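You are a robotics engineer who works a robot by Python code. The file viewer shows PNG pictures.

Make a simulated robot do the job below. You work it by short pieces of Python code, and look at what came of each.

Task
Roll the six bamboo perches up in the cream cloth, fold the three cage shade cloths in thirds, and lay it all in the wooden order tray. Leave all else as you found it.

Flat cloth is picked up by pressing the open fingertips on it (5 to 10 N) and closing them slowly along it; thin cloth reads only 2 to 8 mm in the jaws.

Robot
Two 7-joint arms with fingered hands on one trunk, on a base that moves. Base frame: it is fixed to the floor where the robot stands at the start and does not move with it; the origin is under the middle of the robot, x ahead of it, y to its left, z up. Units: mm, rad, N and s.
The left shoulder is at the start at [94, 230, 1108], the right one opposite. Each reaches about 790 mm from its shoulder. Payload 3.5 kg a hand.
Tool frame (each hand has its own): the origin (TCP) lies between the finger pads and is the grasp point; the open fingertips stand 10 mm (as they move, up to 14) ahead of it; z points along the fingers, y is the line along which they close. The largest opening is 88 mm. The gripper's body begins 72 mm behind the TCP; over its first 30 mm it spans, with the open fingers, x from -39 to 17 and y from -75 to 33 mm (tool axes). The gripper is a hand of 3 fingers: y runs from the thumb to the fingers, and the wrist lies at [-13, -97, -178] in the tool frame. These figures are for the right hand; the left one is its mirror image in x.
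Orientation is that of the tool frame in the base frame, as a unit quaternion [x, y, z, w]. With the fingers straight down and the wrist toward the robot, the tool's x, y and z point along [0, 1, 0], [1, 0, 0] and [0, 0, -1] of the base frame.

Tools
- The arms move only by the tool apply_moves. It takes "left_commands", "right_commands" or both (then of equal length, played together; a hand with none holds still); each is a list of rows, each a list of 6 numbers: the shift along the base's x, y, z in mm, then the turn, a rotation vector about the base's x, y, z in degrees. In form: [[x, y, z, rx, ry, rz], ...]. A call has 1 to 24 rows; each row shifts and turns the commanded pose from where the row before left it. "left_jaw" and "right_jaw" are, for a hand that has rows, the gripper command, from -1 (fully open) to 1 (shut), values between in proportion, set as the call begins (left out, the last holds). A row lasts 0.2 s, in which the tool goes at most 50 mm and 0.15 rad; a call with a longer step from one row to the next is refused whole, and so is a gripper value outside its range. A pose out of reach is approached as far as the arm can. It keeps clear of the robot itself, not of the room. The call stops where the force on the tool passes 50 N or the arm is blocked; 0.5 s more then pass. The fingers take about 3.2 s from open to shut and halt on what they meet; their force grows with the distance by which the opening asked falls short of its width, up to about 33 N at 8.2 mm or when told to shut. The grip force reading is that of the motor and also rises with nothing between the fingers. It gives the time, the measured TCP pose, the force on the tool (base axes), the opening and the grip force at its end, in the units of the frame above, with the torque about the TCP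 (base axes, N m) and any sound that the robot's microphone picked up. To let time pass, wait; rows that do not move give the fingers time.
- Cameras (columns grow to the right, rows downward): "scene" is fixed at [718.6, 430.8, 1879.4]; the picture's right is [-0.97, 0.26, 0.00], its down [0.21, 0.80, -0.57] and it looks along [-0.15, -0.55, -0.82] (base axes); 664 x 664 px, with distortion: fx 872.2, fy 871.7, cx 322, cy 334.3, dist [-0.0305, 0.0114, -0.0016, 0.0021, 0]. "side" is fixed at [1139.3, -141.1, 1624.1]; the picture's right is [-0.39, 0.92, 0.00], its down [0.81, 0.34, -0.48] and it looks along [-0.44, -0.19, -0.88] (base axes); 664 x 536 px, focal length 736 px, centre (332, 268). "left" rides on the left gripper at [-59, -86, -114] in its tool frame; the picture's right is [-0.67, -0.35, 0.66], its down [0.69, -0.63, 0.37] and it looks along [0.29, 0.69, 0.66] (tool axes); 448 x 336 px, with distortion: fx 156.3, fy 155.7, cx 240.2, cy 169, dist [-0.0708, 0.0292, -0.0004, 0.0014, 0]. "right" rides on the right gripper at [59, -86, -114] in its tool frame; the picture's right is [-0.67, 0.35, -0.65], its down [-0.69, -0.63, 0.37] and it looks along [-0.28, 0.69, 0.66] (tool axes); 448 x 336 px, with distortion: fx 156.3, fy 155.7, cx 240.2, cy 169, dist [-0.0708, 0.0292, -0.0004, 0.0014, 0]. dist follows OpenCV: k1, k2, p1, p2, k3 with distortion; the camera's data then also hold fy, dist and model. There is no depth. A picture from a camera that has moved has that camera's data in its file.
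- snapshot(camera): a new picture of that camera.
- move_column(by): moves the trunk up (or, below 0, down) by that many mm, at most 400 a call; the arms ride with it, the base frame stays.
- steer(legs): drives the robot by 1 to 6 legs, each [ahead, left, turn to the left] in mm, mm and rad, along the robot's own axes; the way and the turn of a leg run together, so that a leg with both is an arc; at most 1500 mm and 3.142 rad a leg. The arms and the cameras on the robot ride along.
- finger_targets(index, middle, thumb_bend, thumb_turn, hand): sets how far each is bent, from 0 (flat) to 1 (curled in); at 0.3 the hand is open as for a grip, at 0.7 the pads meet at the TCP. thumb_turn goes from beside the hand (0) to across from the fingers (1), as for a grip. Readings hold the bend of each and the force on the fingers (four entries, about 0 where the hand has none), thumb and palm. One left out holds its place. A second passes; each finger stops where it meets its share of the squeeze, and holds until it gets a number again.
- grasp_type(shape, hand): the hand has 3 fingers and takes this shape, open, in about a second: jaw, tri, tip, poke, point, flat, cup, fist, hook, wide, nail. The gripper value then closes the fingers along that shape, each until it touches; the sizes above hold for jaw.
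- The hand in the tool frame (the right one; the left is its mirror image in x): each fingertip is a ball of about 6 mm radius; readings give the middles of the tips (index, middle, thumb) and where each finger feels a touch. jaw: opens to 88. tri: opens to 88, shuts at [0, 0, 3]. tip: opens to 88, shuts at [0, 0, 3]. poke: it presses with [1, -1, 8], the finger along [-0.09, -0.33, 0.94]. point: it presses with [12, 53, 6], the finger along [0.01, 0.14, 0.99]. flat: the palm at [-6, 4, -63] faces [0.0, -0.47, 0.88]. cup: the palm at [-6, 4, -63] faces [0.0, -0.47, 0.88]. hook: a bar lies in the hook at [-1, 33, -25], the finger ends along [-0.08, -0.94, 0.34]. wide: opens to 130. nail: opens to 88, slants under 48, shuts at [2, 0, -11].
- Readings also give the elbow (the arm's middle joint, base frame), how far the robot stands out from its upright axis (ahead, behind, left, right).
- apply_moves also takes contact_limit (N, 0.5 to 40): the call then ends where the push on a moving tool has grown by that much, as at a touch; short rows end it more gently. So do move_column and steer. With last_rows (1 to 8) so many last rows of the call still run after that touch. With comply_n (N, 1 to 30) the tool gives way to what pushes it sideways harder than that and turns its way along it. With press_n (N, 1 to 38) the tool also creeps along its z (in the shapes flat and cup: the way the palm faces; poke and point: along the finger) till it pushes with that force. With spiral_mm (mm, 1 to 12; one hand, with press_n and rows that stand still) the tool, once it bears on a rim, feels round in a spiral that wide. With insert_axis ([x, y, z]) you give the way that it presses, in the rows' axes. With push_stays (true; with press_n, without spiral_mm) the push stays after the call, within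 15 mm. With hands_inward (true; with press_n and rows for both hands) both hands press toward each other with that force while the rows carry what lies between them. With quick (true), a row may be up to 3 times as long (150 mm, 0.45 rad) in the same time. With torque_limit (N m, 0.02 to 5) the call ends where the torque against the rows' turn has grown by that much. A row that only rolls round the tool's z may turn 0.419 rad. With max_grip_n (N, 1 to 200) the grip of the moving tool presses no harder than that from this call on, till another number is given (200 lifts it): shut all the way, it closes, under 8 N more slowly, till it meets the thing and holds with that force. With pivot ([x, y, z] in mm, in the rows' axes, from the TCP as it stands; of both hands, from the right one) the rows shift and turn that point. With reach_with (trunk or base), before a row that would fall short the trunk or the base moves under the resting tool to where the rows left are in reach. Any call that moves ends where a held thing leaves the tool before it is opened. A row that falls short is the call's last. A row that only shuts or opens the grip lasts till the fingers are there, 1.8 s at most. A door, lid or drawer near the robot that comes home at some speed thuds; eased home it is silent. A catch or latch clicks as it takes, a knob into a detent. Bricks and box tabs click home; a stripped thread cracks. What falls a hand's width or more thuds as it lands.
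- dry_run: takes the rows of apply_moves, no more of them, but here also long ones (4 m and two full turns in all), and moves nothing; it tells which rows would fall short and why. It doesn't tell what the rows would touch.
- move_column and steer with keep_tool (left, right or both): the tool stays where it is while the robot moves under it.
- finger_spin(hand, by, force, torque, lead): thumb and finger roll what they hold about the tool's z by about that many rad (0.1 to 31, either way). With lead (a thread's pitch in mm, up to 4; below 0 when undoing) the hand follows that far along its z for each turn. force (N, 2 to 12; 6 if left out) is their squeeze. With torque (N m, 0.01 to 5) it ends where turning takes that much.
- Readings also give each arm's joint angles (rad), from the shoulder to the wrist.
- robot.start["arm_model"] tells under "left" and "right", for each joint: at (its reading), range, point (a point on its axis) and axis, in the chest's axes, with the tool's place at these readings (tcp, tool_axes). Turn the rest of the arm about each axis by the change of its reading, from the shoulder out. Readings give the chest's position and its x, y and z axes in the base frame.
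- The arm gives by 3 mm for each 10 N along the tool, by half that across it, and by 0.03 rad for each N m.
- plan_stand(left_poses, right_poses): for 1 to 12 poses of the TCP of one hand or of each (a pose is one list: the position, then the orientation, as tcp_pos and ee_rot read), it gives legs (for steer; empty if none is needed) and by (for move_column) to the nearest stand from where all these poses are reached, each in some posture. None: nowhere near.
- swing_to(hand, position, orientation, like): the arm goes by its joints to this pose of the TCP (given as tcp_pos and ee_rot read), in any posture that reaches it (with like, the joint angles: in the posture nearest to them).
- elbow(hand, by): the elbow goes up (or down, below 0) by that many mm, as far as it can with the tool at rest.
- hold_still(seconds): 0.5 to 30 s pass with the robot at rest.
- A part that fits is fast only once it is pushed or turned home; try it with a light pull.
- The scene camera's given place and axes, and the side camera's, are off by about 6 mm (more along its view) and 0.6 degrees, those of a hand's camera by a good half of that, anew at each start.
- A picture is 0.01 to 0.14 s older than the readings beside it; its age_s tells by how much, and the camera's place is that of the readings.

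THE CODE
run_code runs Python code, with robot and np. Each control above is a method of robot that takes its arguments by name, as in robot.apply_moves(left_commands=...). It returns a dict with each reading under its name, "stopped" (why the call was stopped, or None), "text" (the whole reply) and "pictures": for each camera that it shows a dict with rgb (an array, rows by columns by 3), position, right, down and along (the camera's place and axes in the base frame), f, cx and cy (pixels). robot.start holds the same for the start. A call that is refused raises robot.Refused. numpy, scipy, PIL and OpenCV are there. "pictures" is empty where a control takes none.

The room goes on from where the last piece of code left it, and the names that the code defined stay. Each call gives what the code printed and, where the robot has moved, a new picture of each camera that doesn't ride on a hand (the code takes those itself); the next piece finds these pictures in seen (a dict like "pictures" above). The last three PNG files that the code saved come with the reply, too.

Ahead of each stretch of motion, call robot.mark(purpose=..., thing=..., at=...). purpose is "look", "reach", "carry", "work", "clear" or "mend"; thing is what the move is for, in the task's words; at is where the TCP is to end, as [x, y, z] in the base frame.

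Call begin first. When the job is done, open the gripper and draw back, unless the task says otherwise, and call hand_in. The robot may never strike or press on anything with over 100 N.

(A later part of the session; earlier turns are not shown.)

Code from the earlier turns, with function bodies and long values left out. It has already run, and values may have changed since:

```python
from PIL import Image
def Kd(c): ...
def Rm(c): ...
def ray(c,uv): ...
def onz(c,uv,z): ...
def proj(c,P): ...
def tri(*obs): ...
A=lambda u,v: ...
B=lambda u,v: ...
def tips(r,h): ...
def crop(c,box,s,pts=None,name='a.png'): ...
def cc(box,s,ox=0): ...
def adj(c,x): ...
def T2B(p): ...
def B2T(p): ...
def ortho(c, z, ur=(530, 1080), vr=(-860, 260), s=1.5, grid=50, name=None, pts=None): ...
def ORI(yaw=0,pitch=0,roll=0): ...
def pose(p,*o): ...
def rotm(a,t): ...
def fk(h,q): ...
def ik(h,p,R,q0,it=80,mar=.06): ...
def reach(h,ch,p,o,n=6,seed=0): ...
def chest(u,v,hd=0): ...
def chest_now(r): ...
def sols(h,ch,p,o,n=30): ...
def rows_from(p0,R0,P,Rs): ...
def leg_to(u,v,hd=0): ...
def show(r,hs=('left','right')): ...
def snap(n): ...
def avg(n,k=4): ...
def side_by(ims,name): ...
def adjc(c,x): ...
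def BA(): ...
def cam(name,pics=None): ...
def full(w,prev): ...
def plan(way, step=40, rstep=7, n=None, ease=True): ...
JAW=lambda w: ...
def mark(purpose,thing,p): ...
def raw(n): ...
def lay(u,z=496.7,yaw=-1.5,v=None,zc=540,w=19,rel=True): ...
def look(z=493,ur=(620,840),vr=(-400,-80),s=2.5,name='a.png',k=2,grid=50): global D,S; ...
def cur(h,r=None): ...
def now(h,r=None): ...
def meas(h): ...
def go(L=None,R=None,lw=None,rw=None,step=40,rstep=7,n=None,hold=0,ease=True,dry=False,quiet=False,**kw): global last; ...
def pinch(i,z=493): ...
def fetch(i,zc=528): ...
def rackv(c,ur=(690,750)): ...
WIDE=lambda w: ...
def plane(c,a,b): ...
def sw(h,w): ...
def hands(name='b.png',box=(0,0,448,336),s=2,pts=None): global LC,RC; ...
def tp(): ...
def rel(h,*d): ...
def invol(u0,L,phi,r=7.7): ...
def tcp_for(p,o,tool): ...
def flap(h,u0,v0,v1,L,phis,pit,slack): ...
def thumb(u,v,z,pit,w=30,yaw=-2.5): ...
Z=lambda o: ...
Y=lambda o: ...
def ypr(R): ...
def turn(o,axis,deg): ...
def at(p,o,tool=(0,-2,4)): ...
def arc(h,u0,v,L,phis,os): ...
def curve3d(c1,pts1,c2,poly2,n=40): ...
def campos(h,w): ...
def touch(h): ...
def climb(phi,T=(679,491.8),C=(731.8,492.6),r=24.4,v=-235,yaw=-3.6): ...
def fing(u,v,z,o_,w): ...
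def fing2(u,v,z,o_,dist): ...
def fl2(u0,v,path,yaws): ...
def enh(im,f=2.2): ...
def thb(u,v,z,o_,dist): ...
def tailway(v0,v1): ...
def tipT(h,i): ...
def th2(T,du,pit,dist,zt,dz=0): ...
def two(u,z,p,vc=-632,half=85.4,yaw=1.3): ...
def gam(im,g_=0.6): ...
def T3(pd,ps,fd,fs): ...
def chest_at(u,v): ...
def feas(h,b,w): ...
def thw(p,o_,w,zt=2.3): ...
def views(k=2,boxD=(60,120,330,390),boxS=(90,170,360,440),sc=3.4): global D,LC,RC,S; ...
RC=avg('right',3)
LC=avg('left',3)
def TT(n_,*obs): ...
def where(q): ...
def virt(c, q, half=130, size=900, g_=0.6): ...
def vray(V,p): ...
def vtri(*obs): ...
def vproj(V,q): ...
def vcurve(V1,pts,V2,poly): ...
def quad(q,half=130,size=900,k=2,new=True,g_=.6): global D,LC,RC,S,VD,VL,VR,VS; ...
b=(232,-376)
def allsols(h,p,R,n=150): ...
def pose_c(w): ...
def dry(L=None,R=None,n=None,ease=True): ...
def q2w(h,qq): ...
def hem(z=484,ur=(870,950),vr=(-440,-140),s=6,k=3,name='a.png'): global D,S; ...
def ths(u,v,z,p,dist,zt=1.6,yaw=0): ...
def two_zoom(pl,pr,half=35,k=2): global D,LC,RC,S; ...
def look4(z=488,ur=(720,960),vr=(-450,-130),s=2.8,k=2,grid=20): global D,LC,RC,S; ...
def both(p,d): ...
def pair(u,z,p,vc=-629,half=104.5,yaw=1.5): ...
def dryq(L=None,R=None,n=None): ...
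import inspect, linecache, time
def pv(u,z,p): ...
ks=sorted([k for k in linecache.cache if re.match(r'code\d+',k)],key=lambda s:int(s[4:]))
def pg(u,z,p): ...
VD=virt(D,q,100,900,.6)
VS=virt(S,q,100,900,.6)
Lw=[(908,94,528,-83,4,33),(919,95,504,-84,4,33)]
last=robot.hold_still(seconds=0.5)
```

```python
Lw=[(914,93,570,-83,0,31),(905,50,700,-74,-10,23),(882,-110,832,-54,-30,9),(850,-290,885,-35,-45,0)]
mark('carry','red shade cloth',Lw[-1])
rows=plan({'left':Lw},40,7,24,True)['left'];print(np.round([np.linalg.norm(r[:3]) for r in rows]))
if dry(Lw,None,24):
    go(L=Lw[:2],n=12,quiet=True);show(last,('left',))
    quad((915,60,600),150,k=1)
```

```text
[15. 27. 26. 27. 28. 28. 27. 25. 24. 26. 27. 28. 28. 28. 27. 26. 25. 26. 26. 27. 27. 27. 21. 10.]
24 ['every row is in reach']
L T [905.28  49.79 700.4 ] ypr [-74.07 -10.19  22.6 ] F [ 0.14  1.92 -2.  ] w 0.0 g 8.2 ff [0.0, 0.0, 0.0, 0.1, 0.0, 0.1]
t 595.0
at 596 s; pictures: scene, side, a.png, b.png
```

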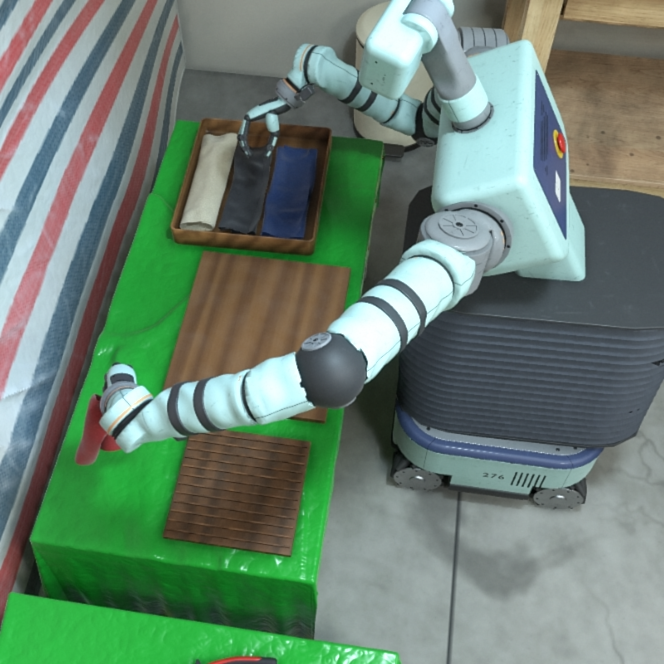

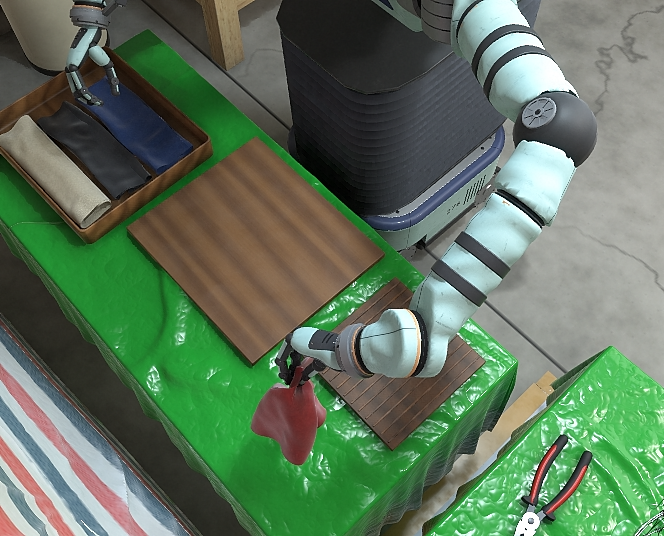

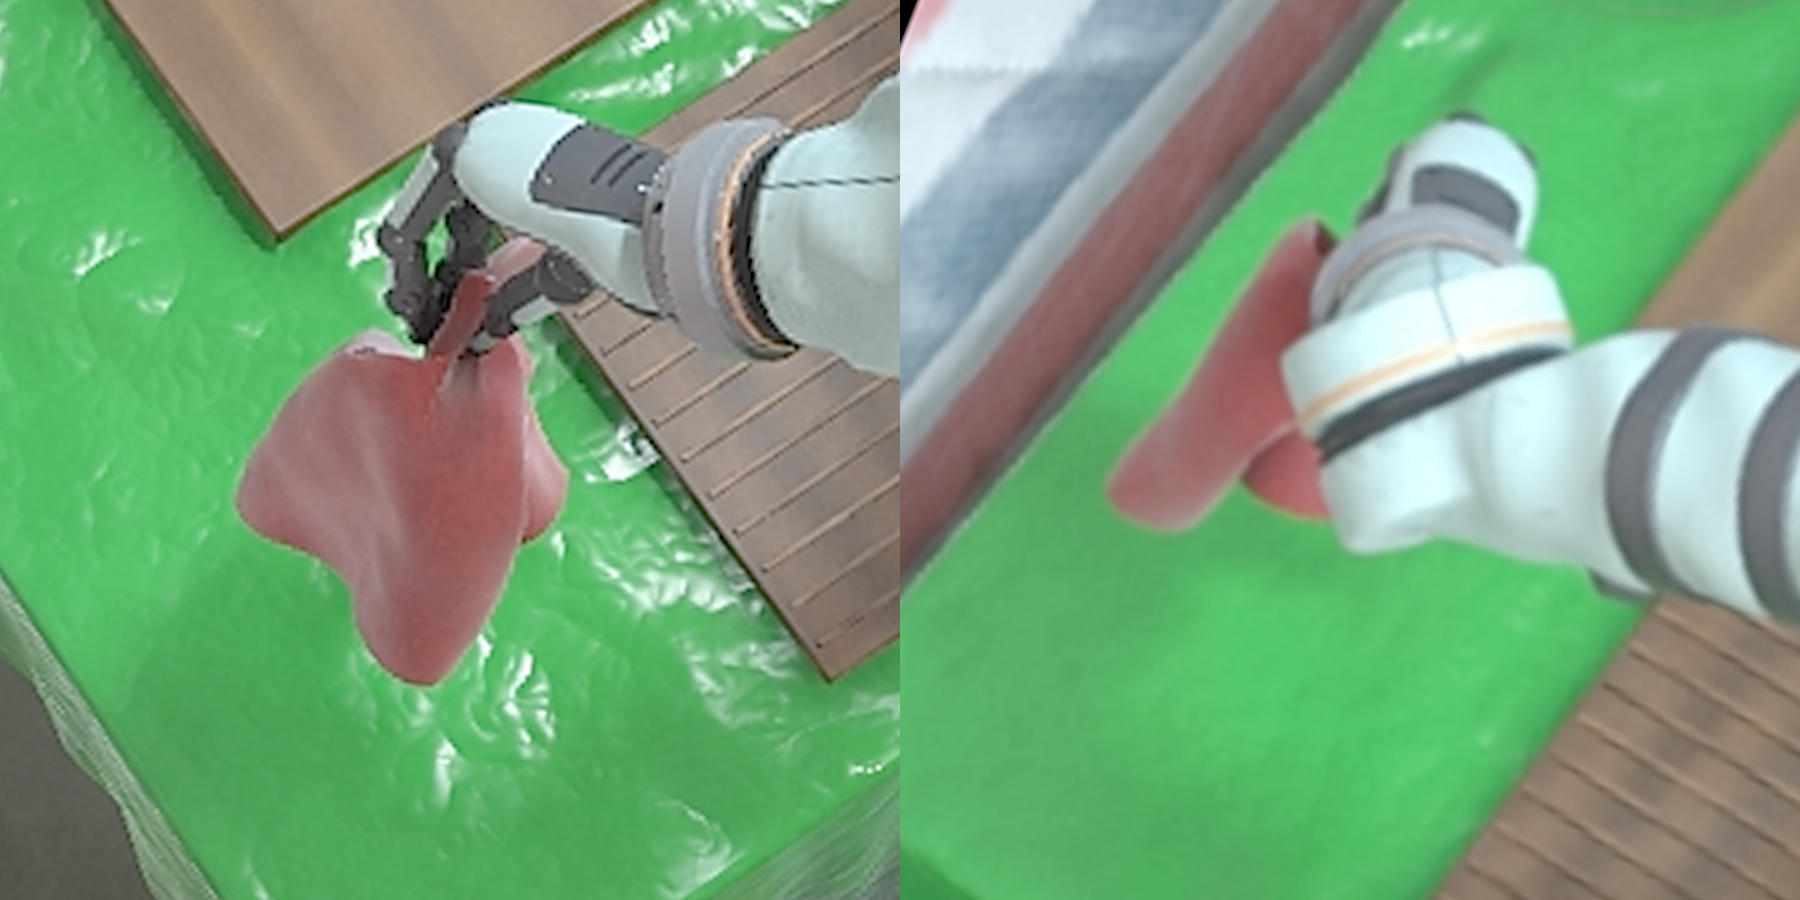

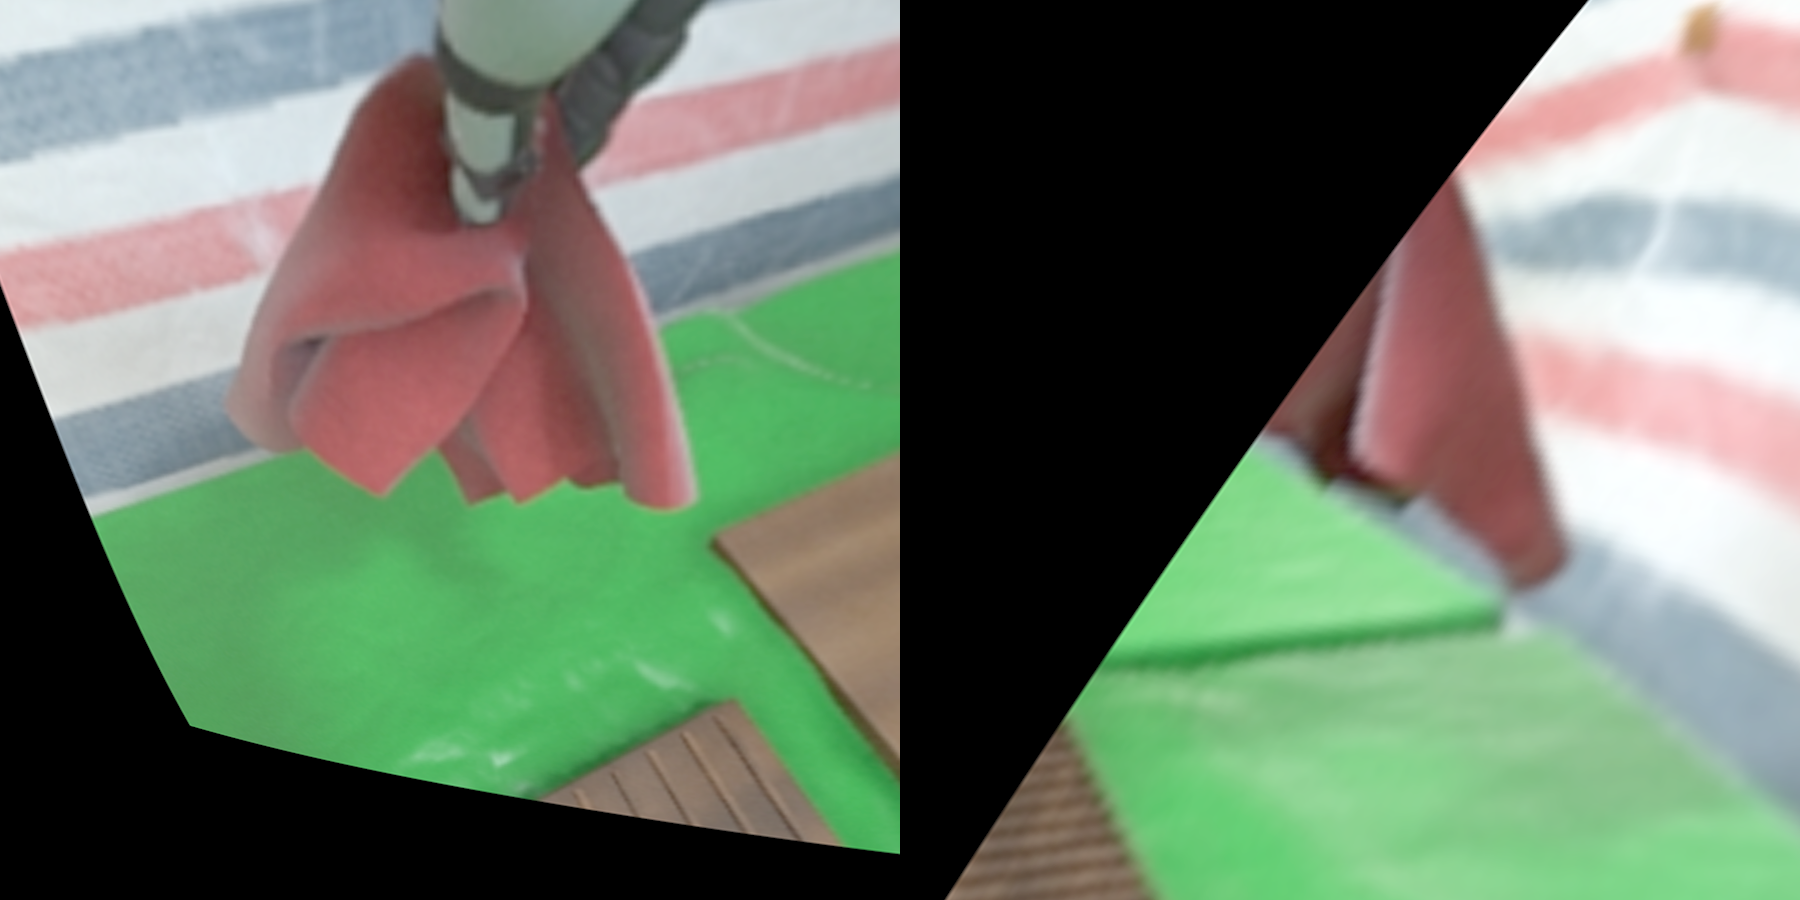

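```python
Lw=[(885,-110,810,-56,-28,10),(850,-285,860,-40,-42,0)]
Rw=[(800,-545,680,-3,0,52)]
mark('carry','red shade cloth',Lw[-1])
if dry(Lw,Rw,16):
    go(L=Lw,R=Rw,n=16)
    print(last['left_joint angles'])
    time.sleep(3)
    quad((850,-295,760),150,k=1)
```

```text
Traceback (most recent call last):
  File "code227", line 4, in <module>
    if dry(Lw,Rw,16):
       ~~~^^^^^^^^^^
  File "code150", line 2, in dry
    rows=plan({h:w for h,w in(('left',L),('right',R)) if w is not None},40,7,n,ease)
  File "code15", line 16, in plan
    d=np.max([np.maximum(np.linalg.norm(np.diff(a[:,:3],axis=0),axis=1)/step,np.linalg.norm(np.diff(a[:,3:],axis=0),axis=1)/rstep) for a in Wp.values()],axis=0)+1e-3
      ~~~~~~^^^^^^^^^^^^^^^^^^^^^^^^^^^^^^^^^^^^^^^^^^^^^^^^^^^^^^^^^^^^^^^^^^^^^^^^^^^^^^^^^^^^^^^^^^^^^^^^^^^^^^^^^^^^^^^^^^^^^^^^^^^^^^^^^^^^^^^^^^^^^^^^^^^^
ValueError: setting an array element with a sequence. The requested array has an inhomogeneous shape after 1 dimensions. The detected shape was (2,) + inhomogeneous part.
at 596 s; pictures: none, as the robot has not moved
```

```python
Lw=[(885,-110,810,-56,-28,10),(850,-285,860,-40,-42,0)]
Rw=[(797,-558,665,-1,0,46),(800,-545,680,-3,0,52)]
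if dry(Lw,Rw,16):
    go(L=Lw,R=Rw,n=16)
    print(last['left_joint angles'])
    time.sleep(3)
    quad((850,-295,760),150,k=1)
```

```text
16 ['every row is in reach']
L T [ 850.57 -285.34  860.3 ] ypr [-39.82 -41.91  -0.53] F [ 1.45 -0.57 -1.9 ] w 0.0 g 8.1 ff [0.1, 0.0, 0.1, 0.0, 0.0, 0.0]
R T [ 801.47 -544.36  678.7 ] ypr [-3.17 -0.11 51.74] F [-3.04 -4.28 -1.  ] w 21.0 g 0.1 ff [0.1, 0.0, 0.0, 0.0, 0.0, 0.0]
t 599.7
[2.534, 1.504, -2.051, 2.281, 0.038, -0.543, 2.161]
at 600 s; pictures: scene, side, a.png, b.png
```

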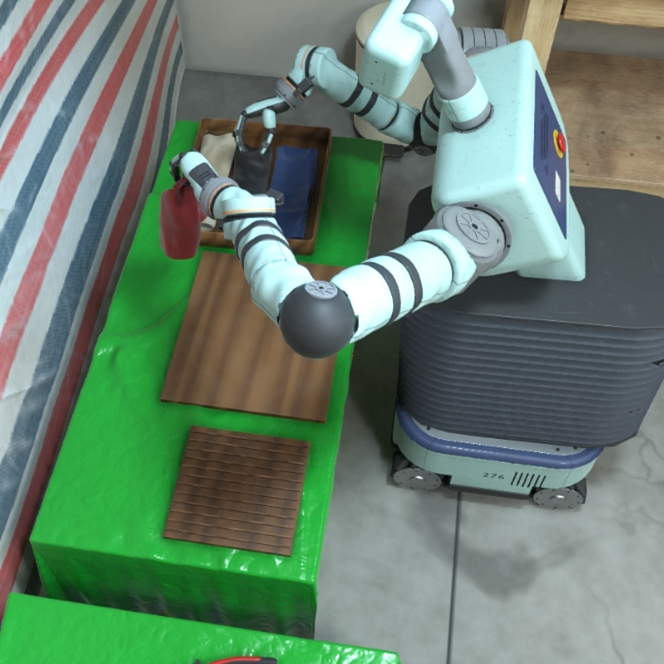

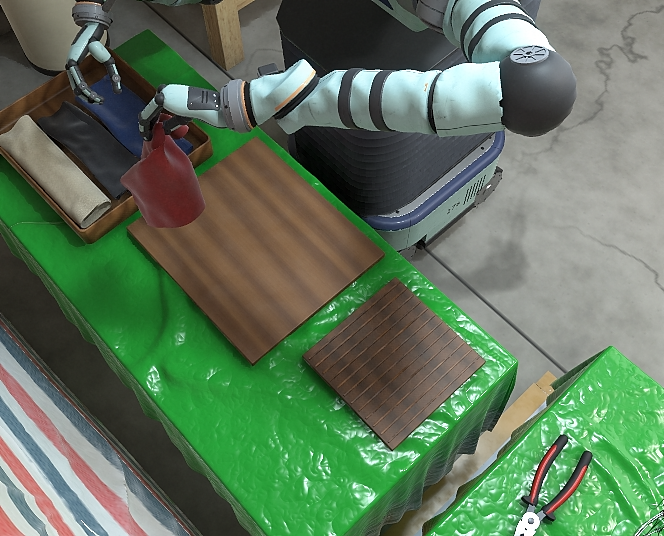

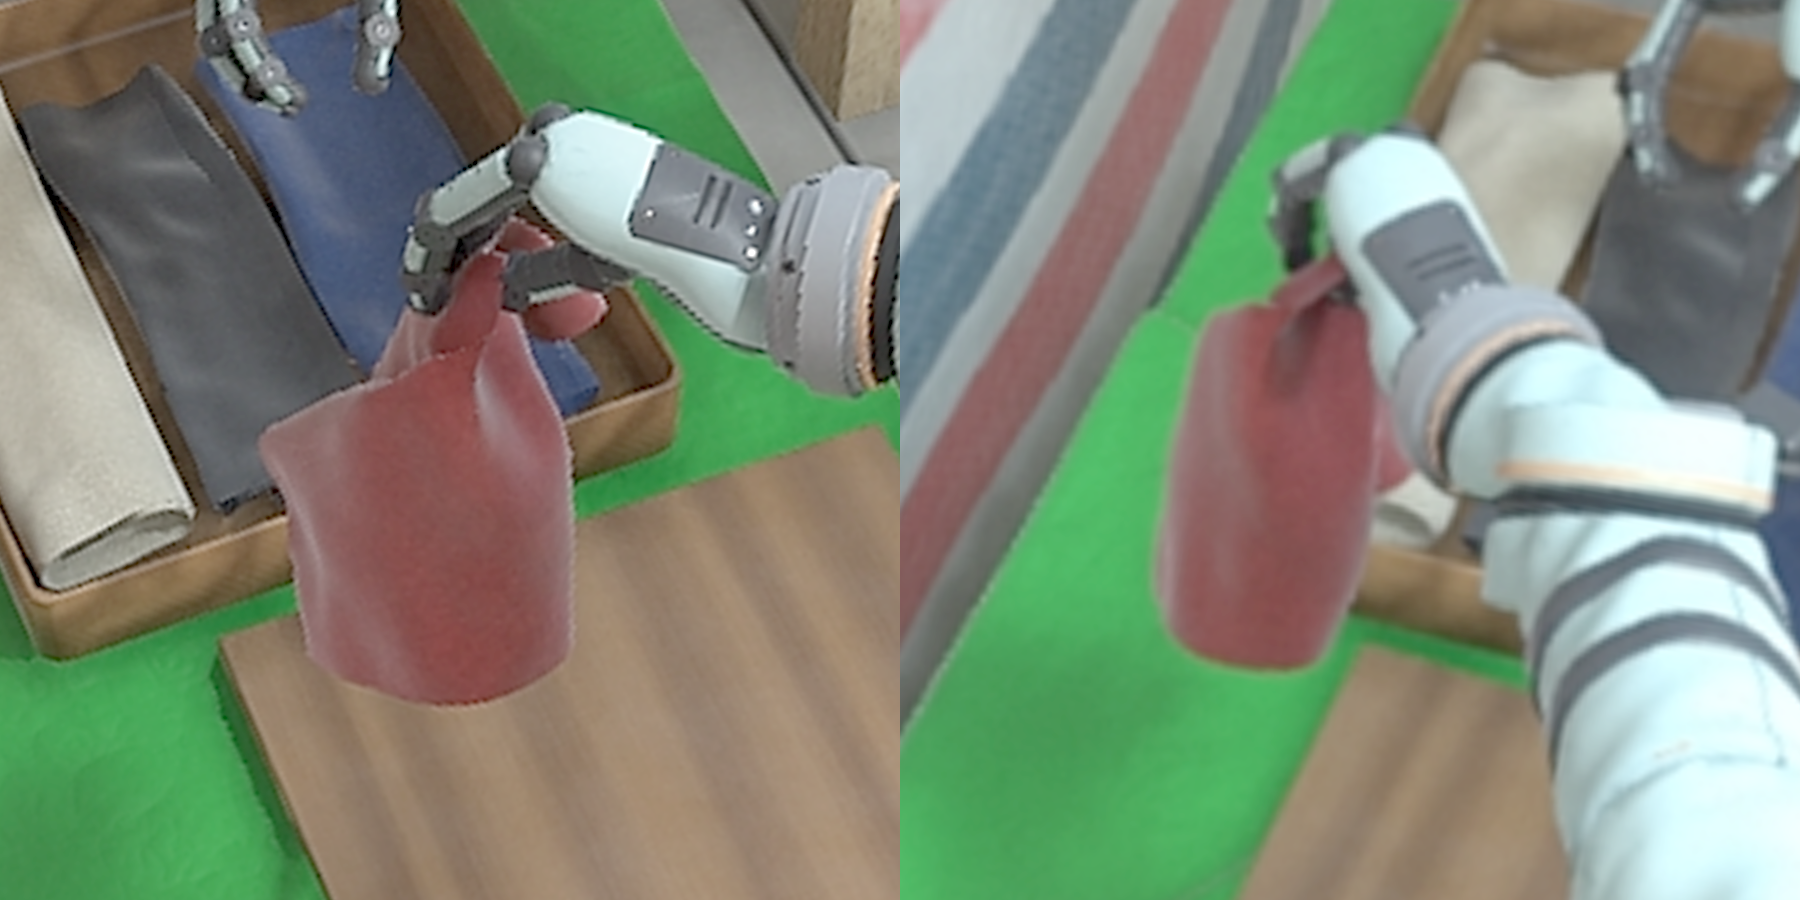

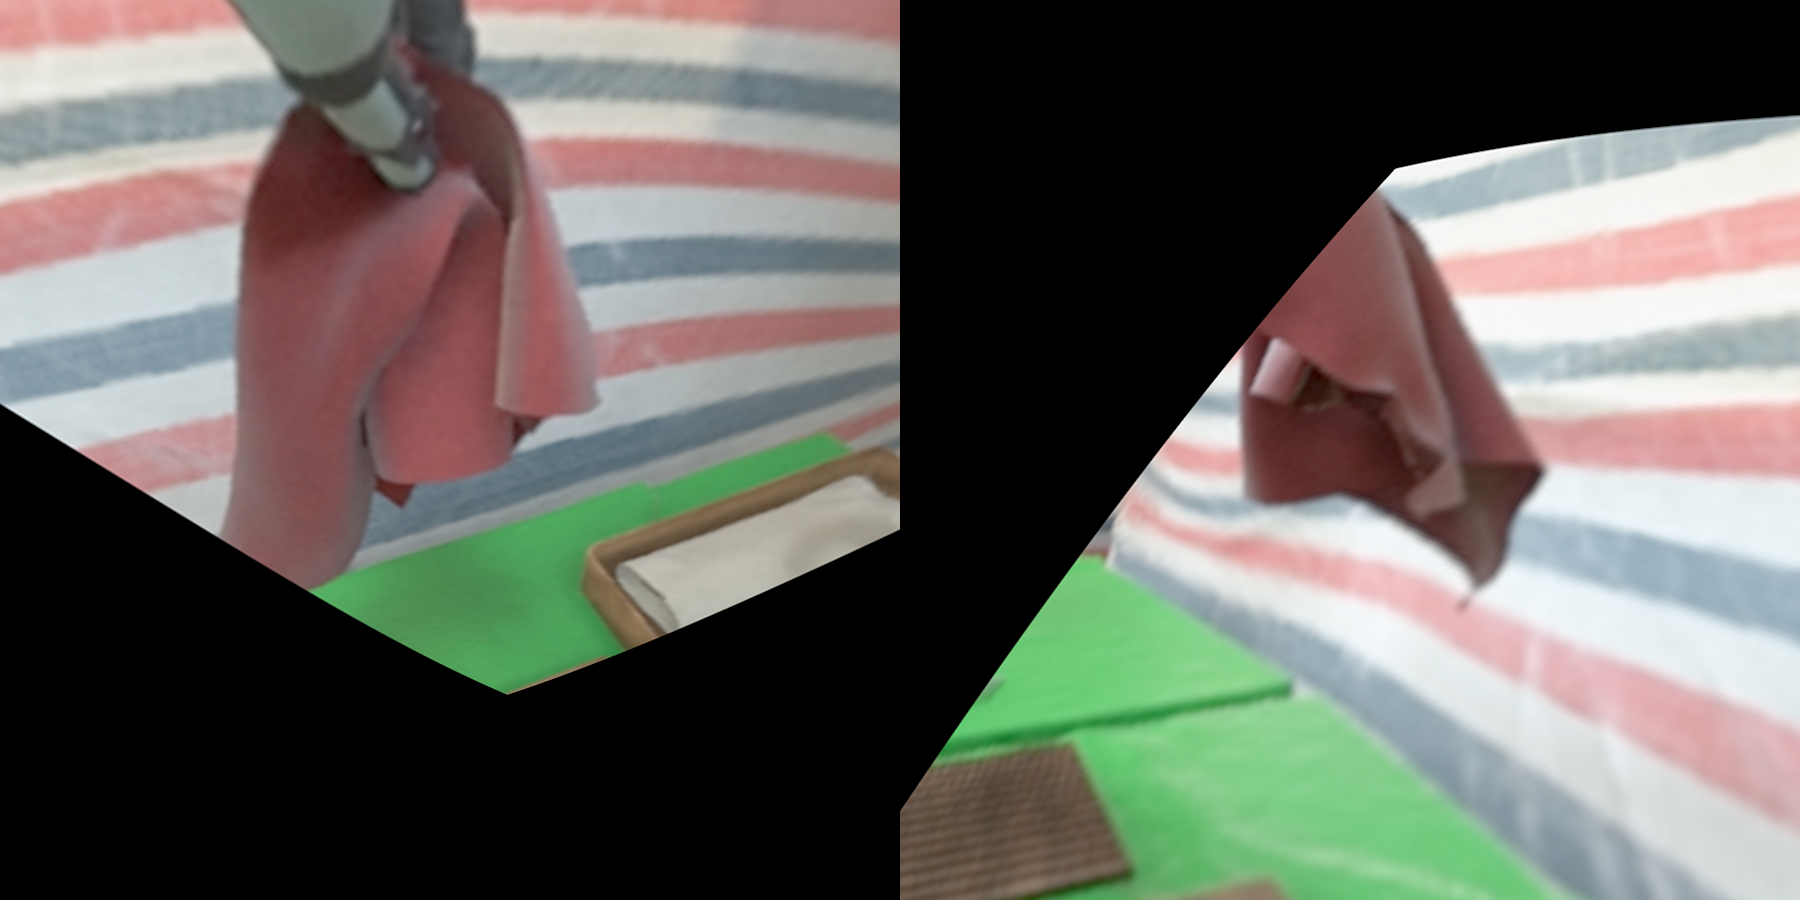

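```python
time.sleep(3)
quad((850,-290,770),120,k=2,g_=.45)
side_by([gam(Image.fromarray(c['rgb']).resize((896,672),Image.BICUBIC),.5) for c in (LC,RC)],'c.png')
```

```text
at 600 s; pictures: a.png, b.png, c.png
```

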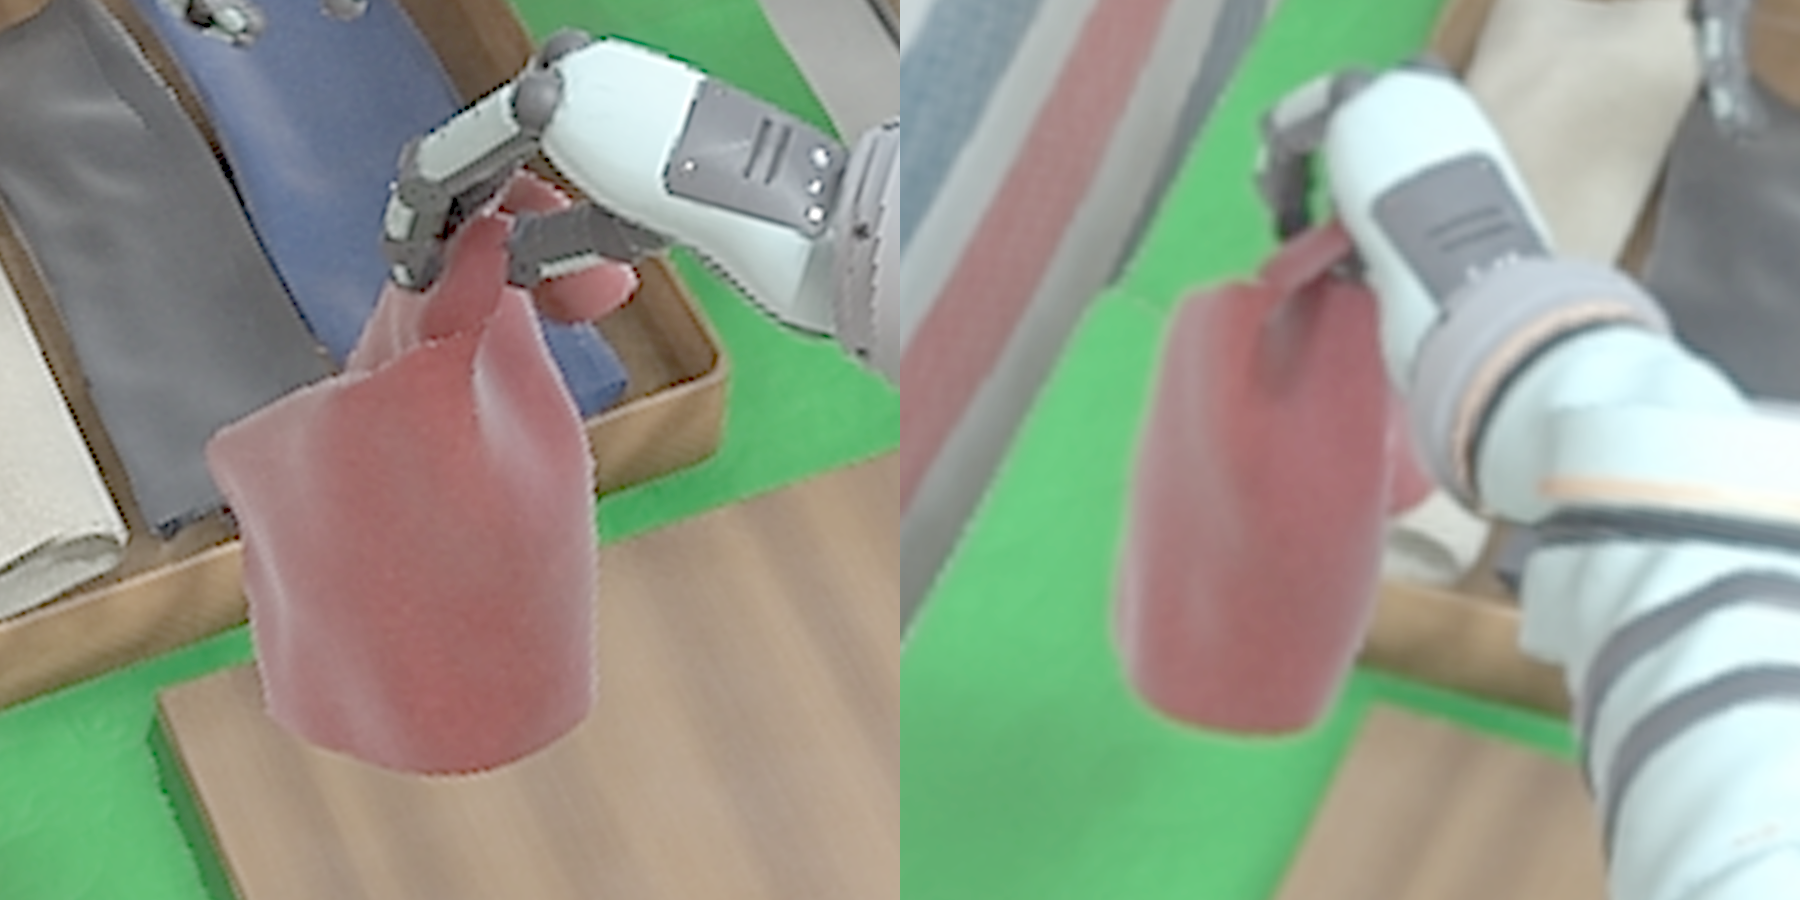

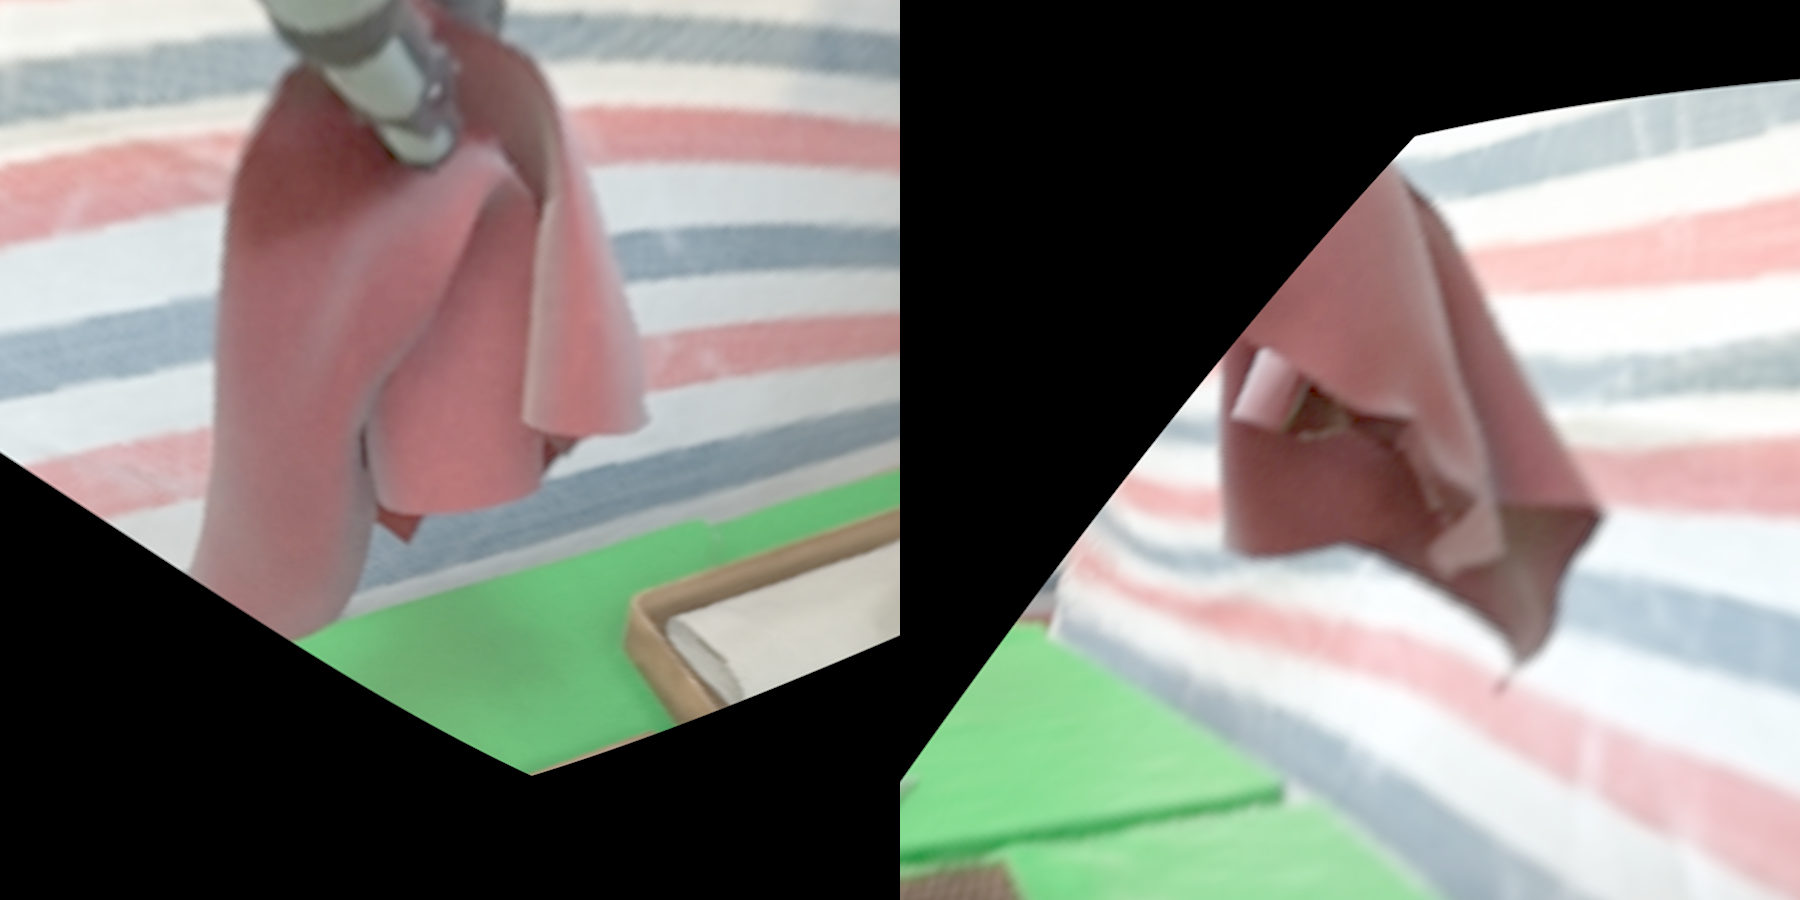

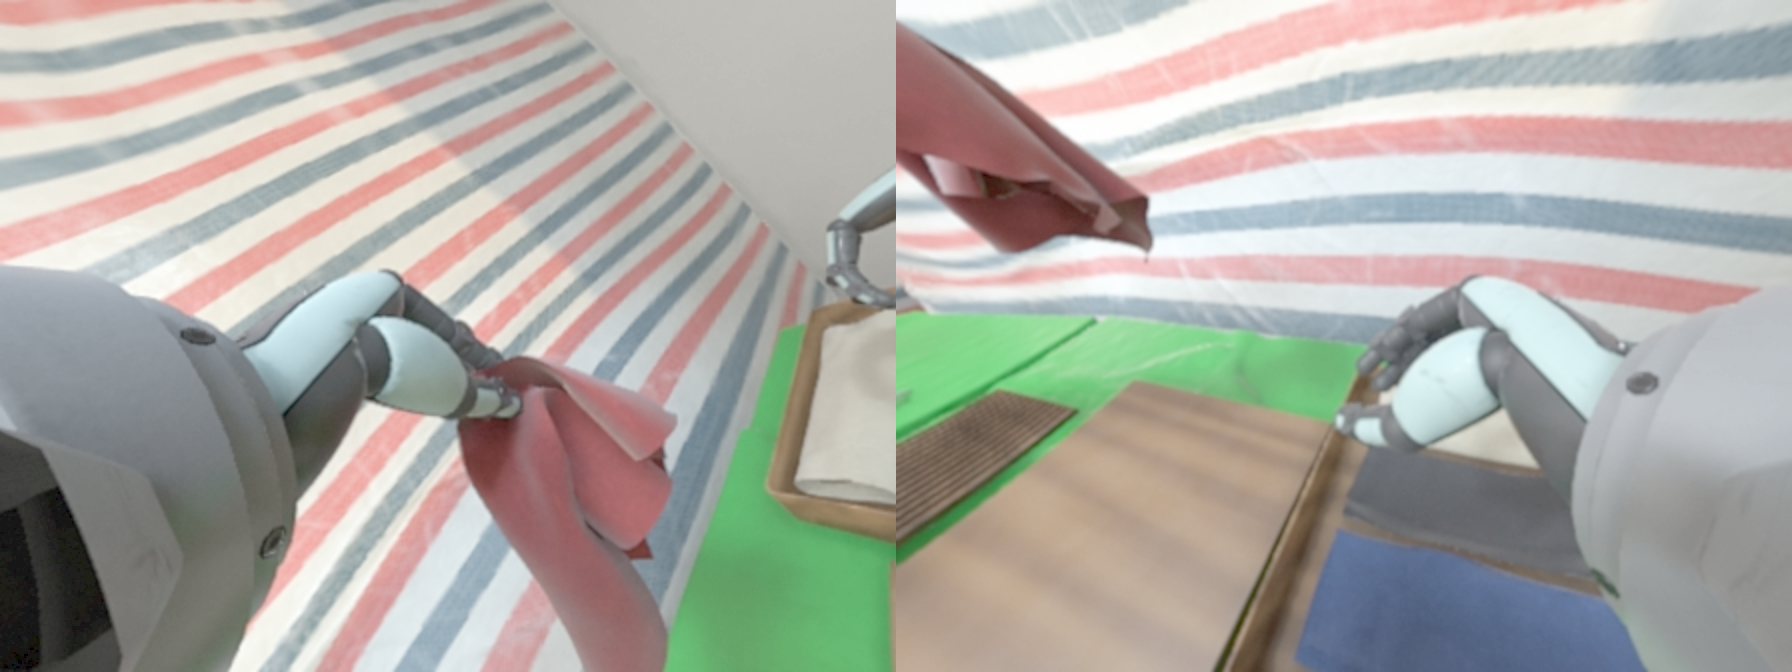

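```python
P0=meas('left')[:3]
def tr_(n,*o):
    p,e=vtri(*o);print(n,p,e,round(float(np.linalg.norm(p-P0))))
tr_('low corner',(VL,(408,542)),(VR,(600,690)))
tr_('2nd corner',(VL,(565,452)),(VR,(550,577)))
tr_('2nd corner b',(VL,(578,437)),(VR,(550,577)))
tr_('2nd corner c',(VL,(578,437)),(VR,(603,555)))
tr_('outer tip',(VD,(212,440)),(VR,(705,513)))
tr_('pink loop',(VL,(385,505)),(VR,(333,415)))
tr_('right lobe',(VL,(648,420)),(VR,(510,415)))
tr_('big lobe bottom',(VD,(450,775)),(VS,(350,735)))
quad((850,-290,730),70,k=3,g_=.4)
```

```text
low corner [ 895.6 -289.8  697.4] [2.5, 2.5] 169
2nd corner [ 860.  -332.1  745.6] [4.3, 4.3] 124
2nd corner b [ 859.2 -336.1  748.2] [6.5, 6.5] 123
2nd corner c [ 867.5 -340.   748.8] [0.7, 0.7] 125
outer tip [ 904.3 -328.7  754.7] [0.2, 0.2] 126
pink loop [ 825.6 -265.5  778.5] [0.2, 0.2] 88
right lobe [ 838.5 -342.1  779.3] [3.7, 3.7] 100
big lobe bottom [ 866.3 -250.6  684.2] [3.6, 3.6] 180
at 600 s; pictures: a.png, b.png
```

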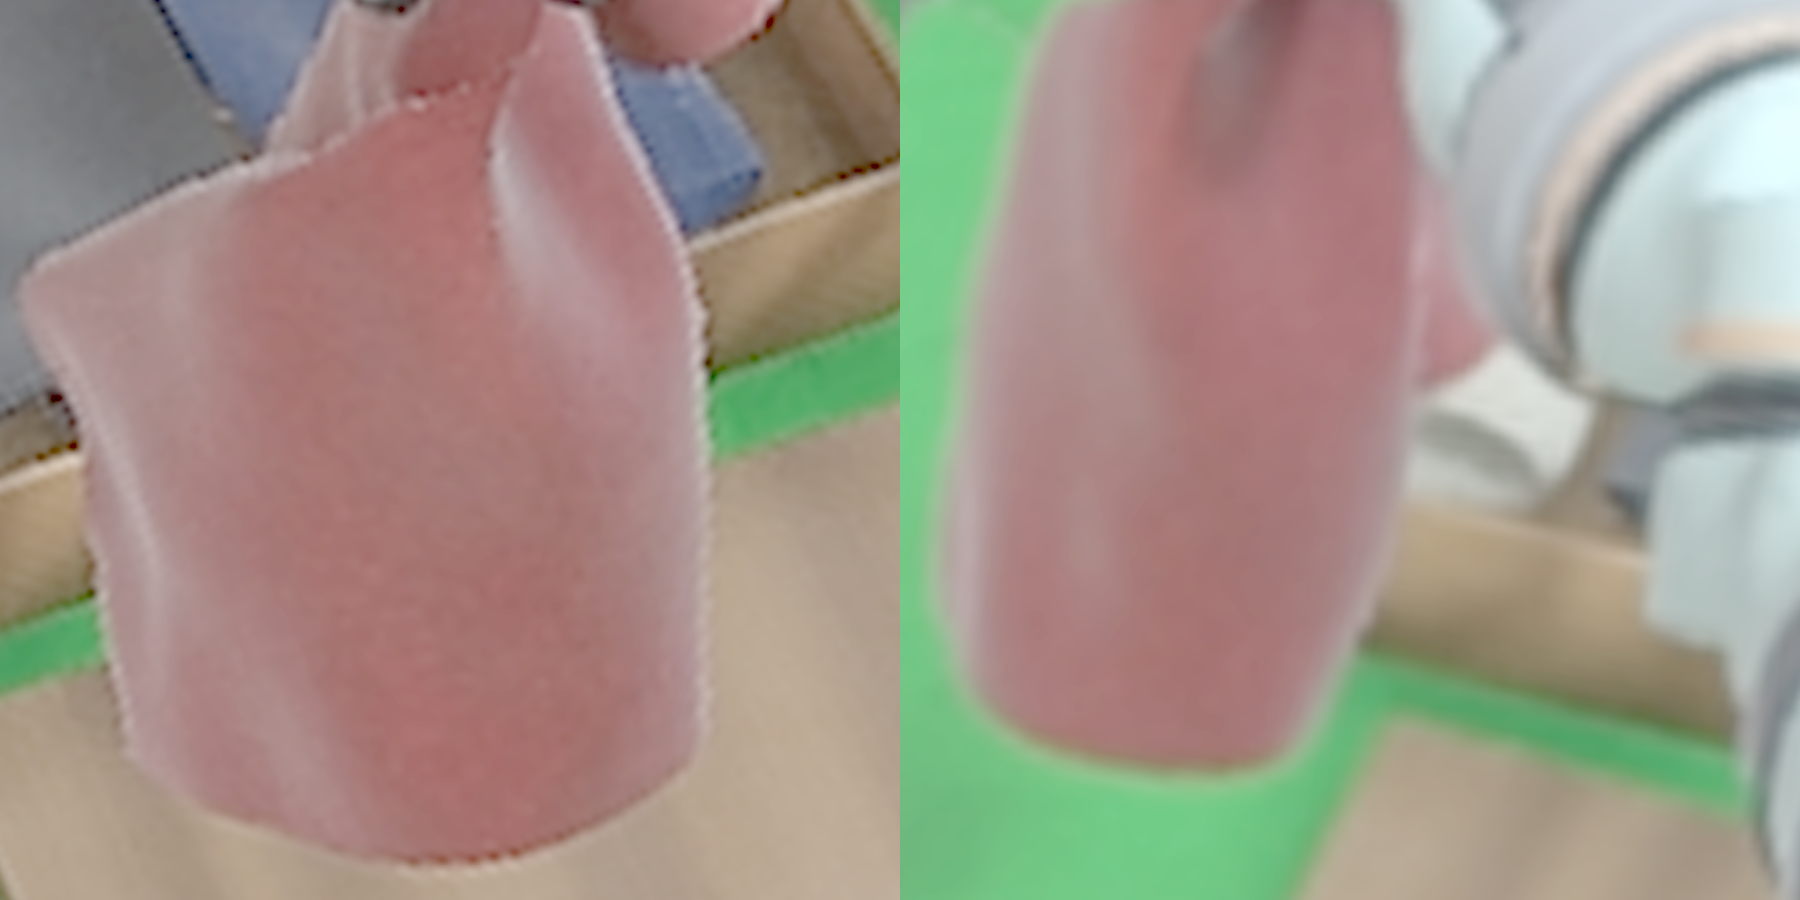

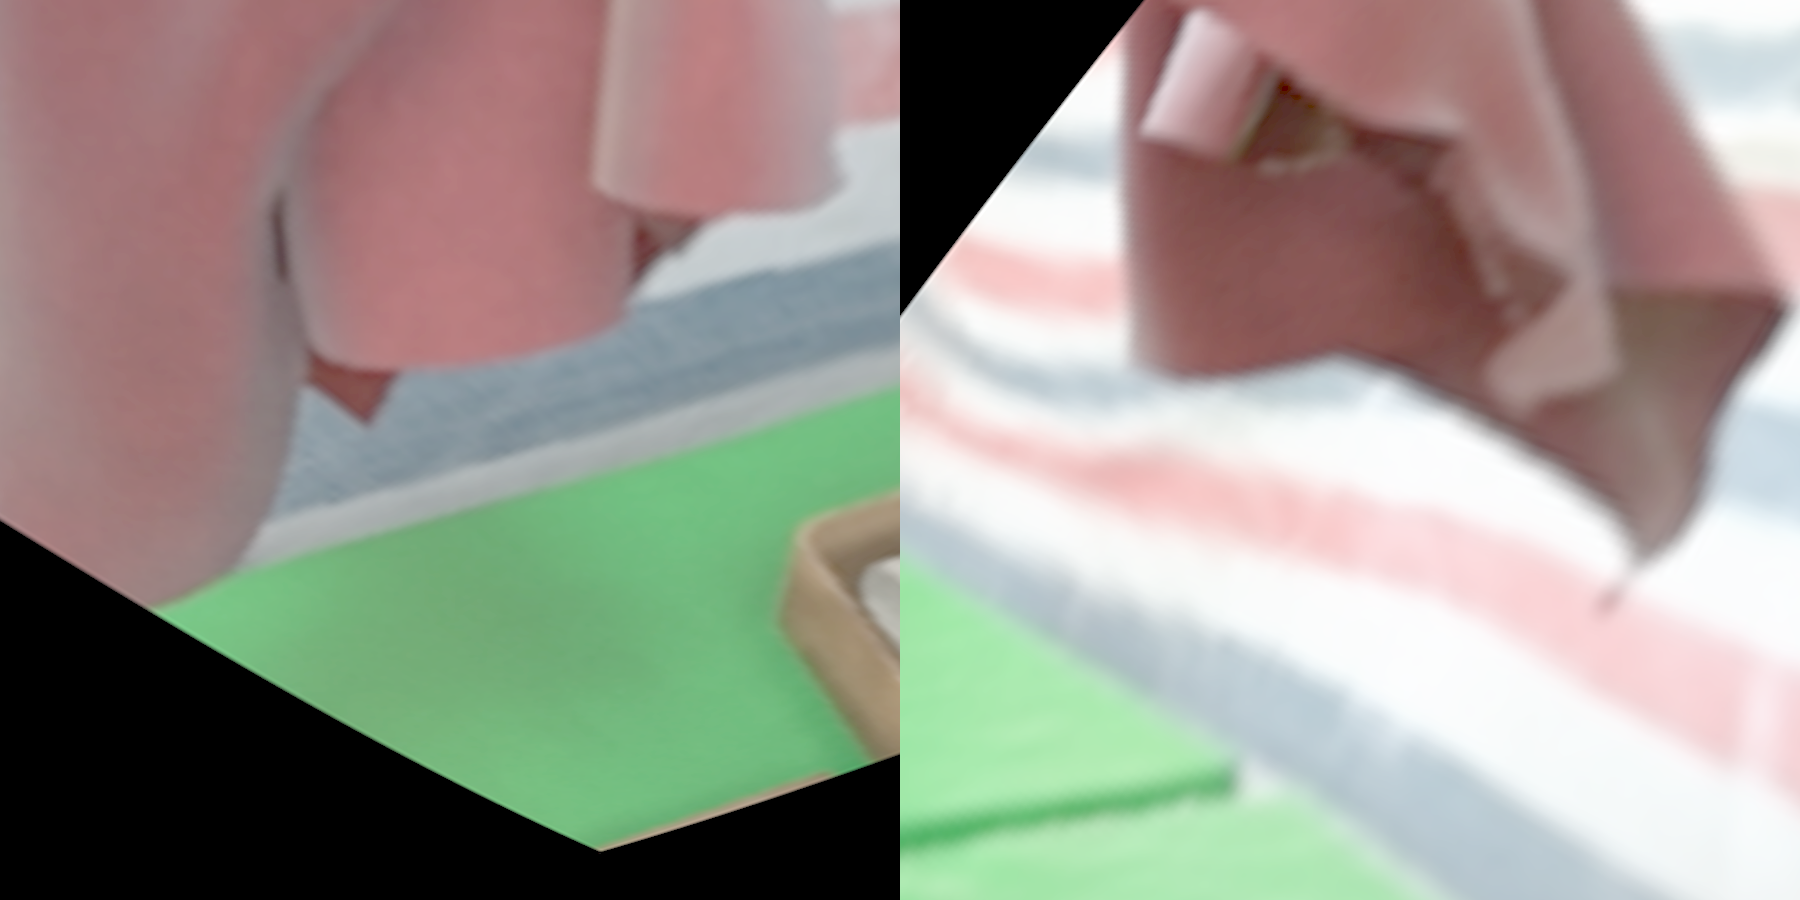

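```python
print('cam',B2T(RC['position']))
print('hem right',vcurve(VD,[(25,290),(50,350)],VR,[(885,305),(840,370),(800,480),(740,560),(705,610)]))
Lw=[(846,-294,863,-30,-42,0),(842,-303,868,-19,-42,0)]
Rw=[(835,-455,700,-6,0,72),(872,-362,716,-10,0,88)]
mark('reach','red shade cloth corner',(886,-296,722))
print(feas('right',b,(886,-290,722,-10,0,88)))
if dry(Lw,Rw,14):
    go(L=Lw,R=Rw,n=14)
    print(last['right_joint angles'],last['left_joint angles'])
    time.sleep(3)
    quad((882,-295,720),70,k=1,g_=.45)
```

```text
cam [ 709.83 -594.08  798.81]
hem right [[ 905.8 -326.5  754.1    7.6]
 [ 904.7 -319.3  747.1    0.7]]
(np.float64(0.77), [1.02, 0.37, -0.59, 1.7, 0.25, -0.45, 2.09])
14 ['every row is in reach']
L T [ 842.69 -302.75  868.4 ] ypr [-18.87 -41.95  -0.43] F [ 1.4   0.29 -1.2 ] w 0.0 g 7.7 ff [0.0, 0.0, 0.1, 0.0, 0.0, 0.1]
R T [ 874.19 -361.12  714.8 ] ypr [-10.22  -0.3   87.82] F [-2.85 -4.96 -3.6 ] w 21.0 g 0.1 ff [0.1, 0.0, 0.0, 0.1, 0.0, 0.0]
t 603.2
[0.784, 0.223, -0.234, 1.841, 0.895, -0.625, 1.292] [2.59, 1.283, -1.979, 2.409, 0.625, -1.312, 2.346]
at 604 s; pictures: scene, side, a.png, b.png
```

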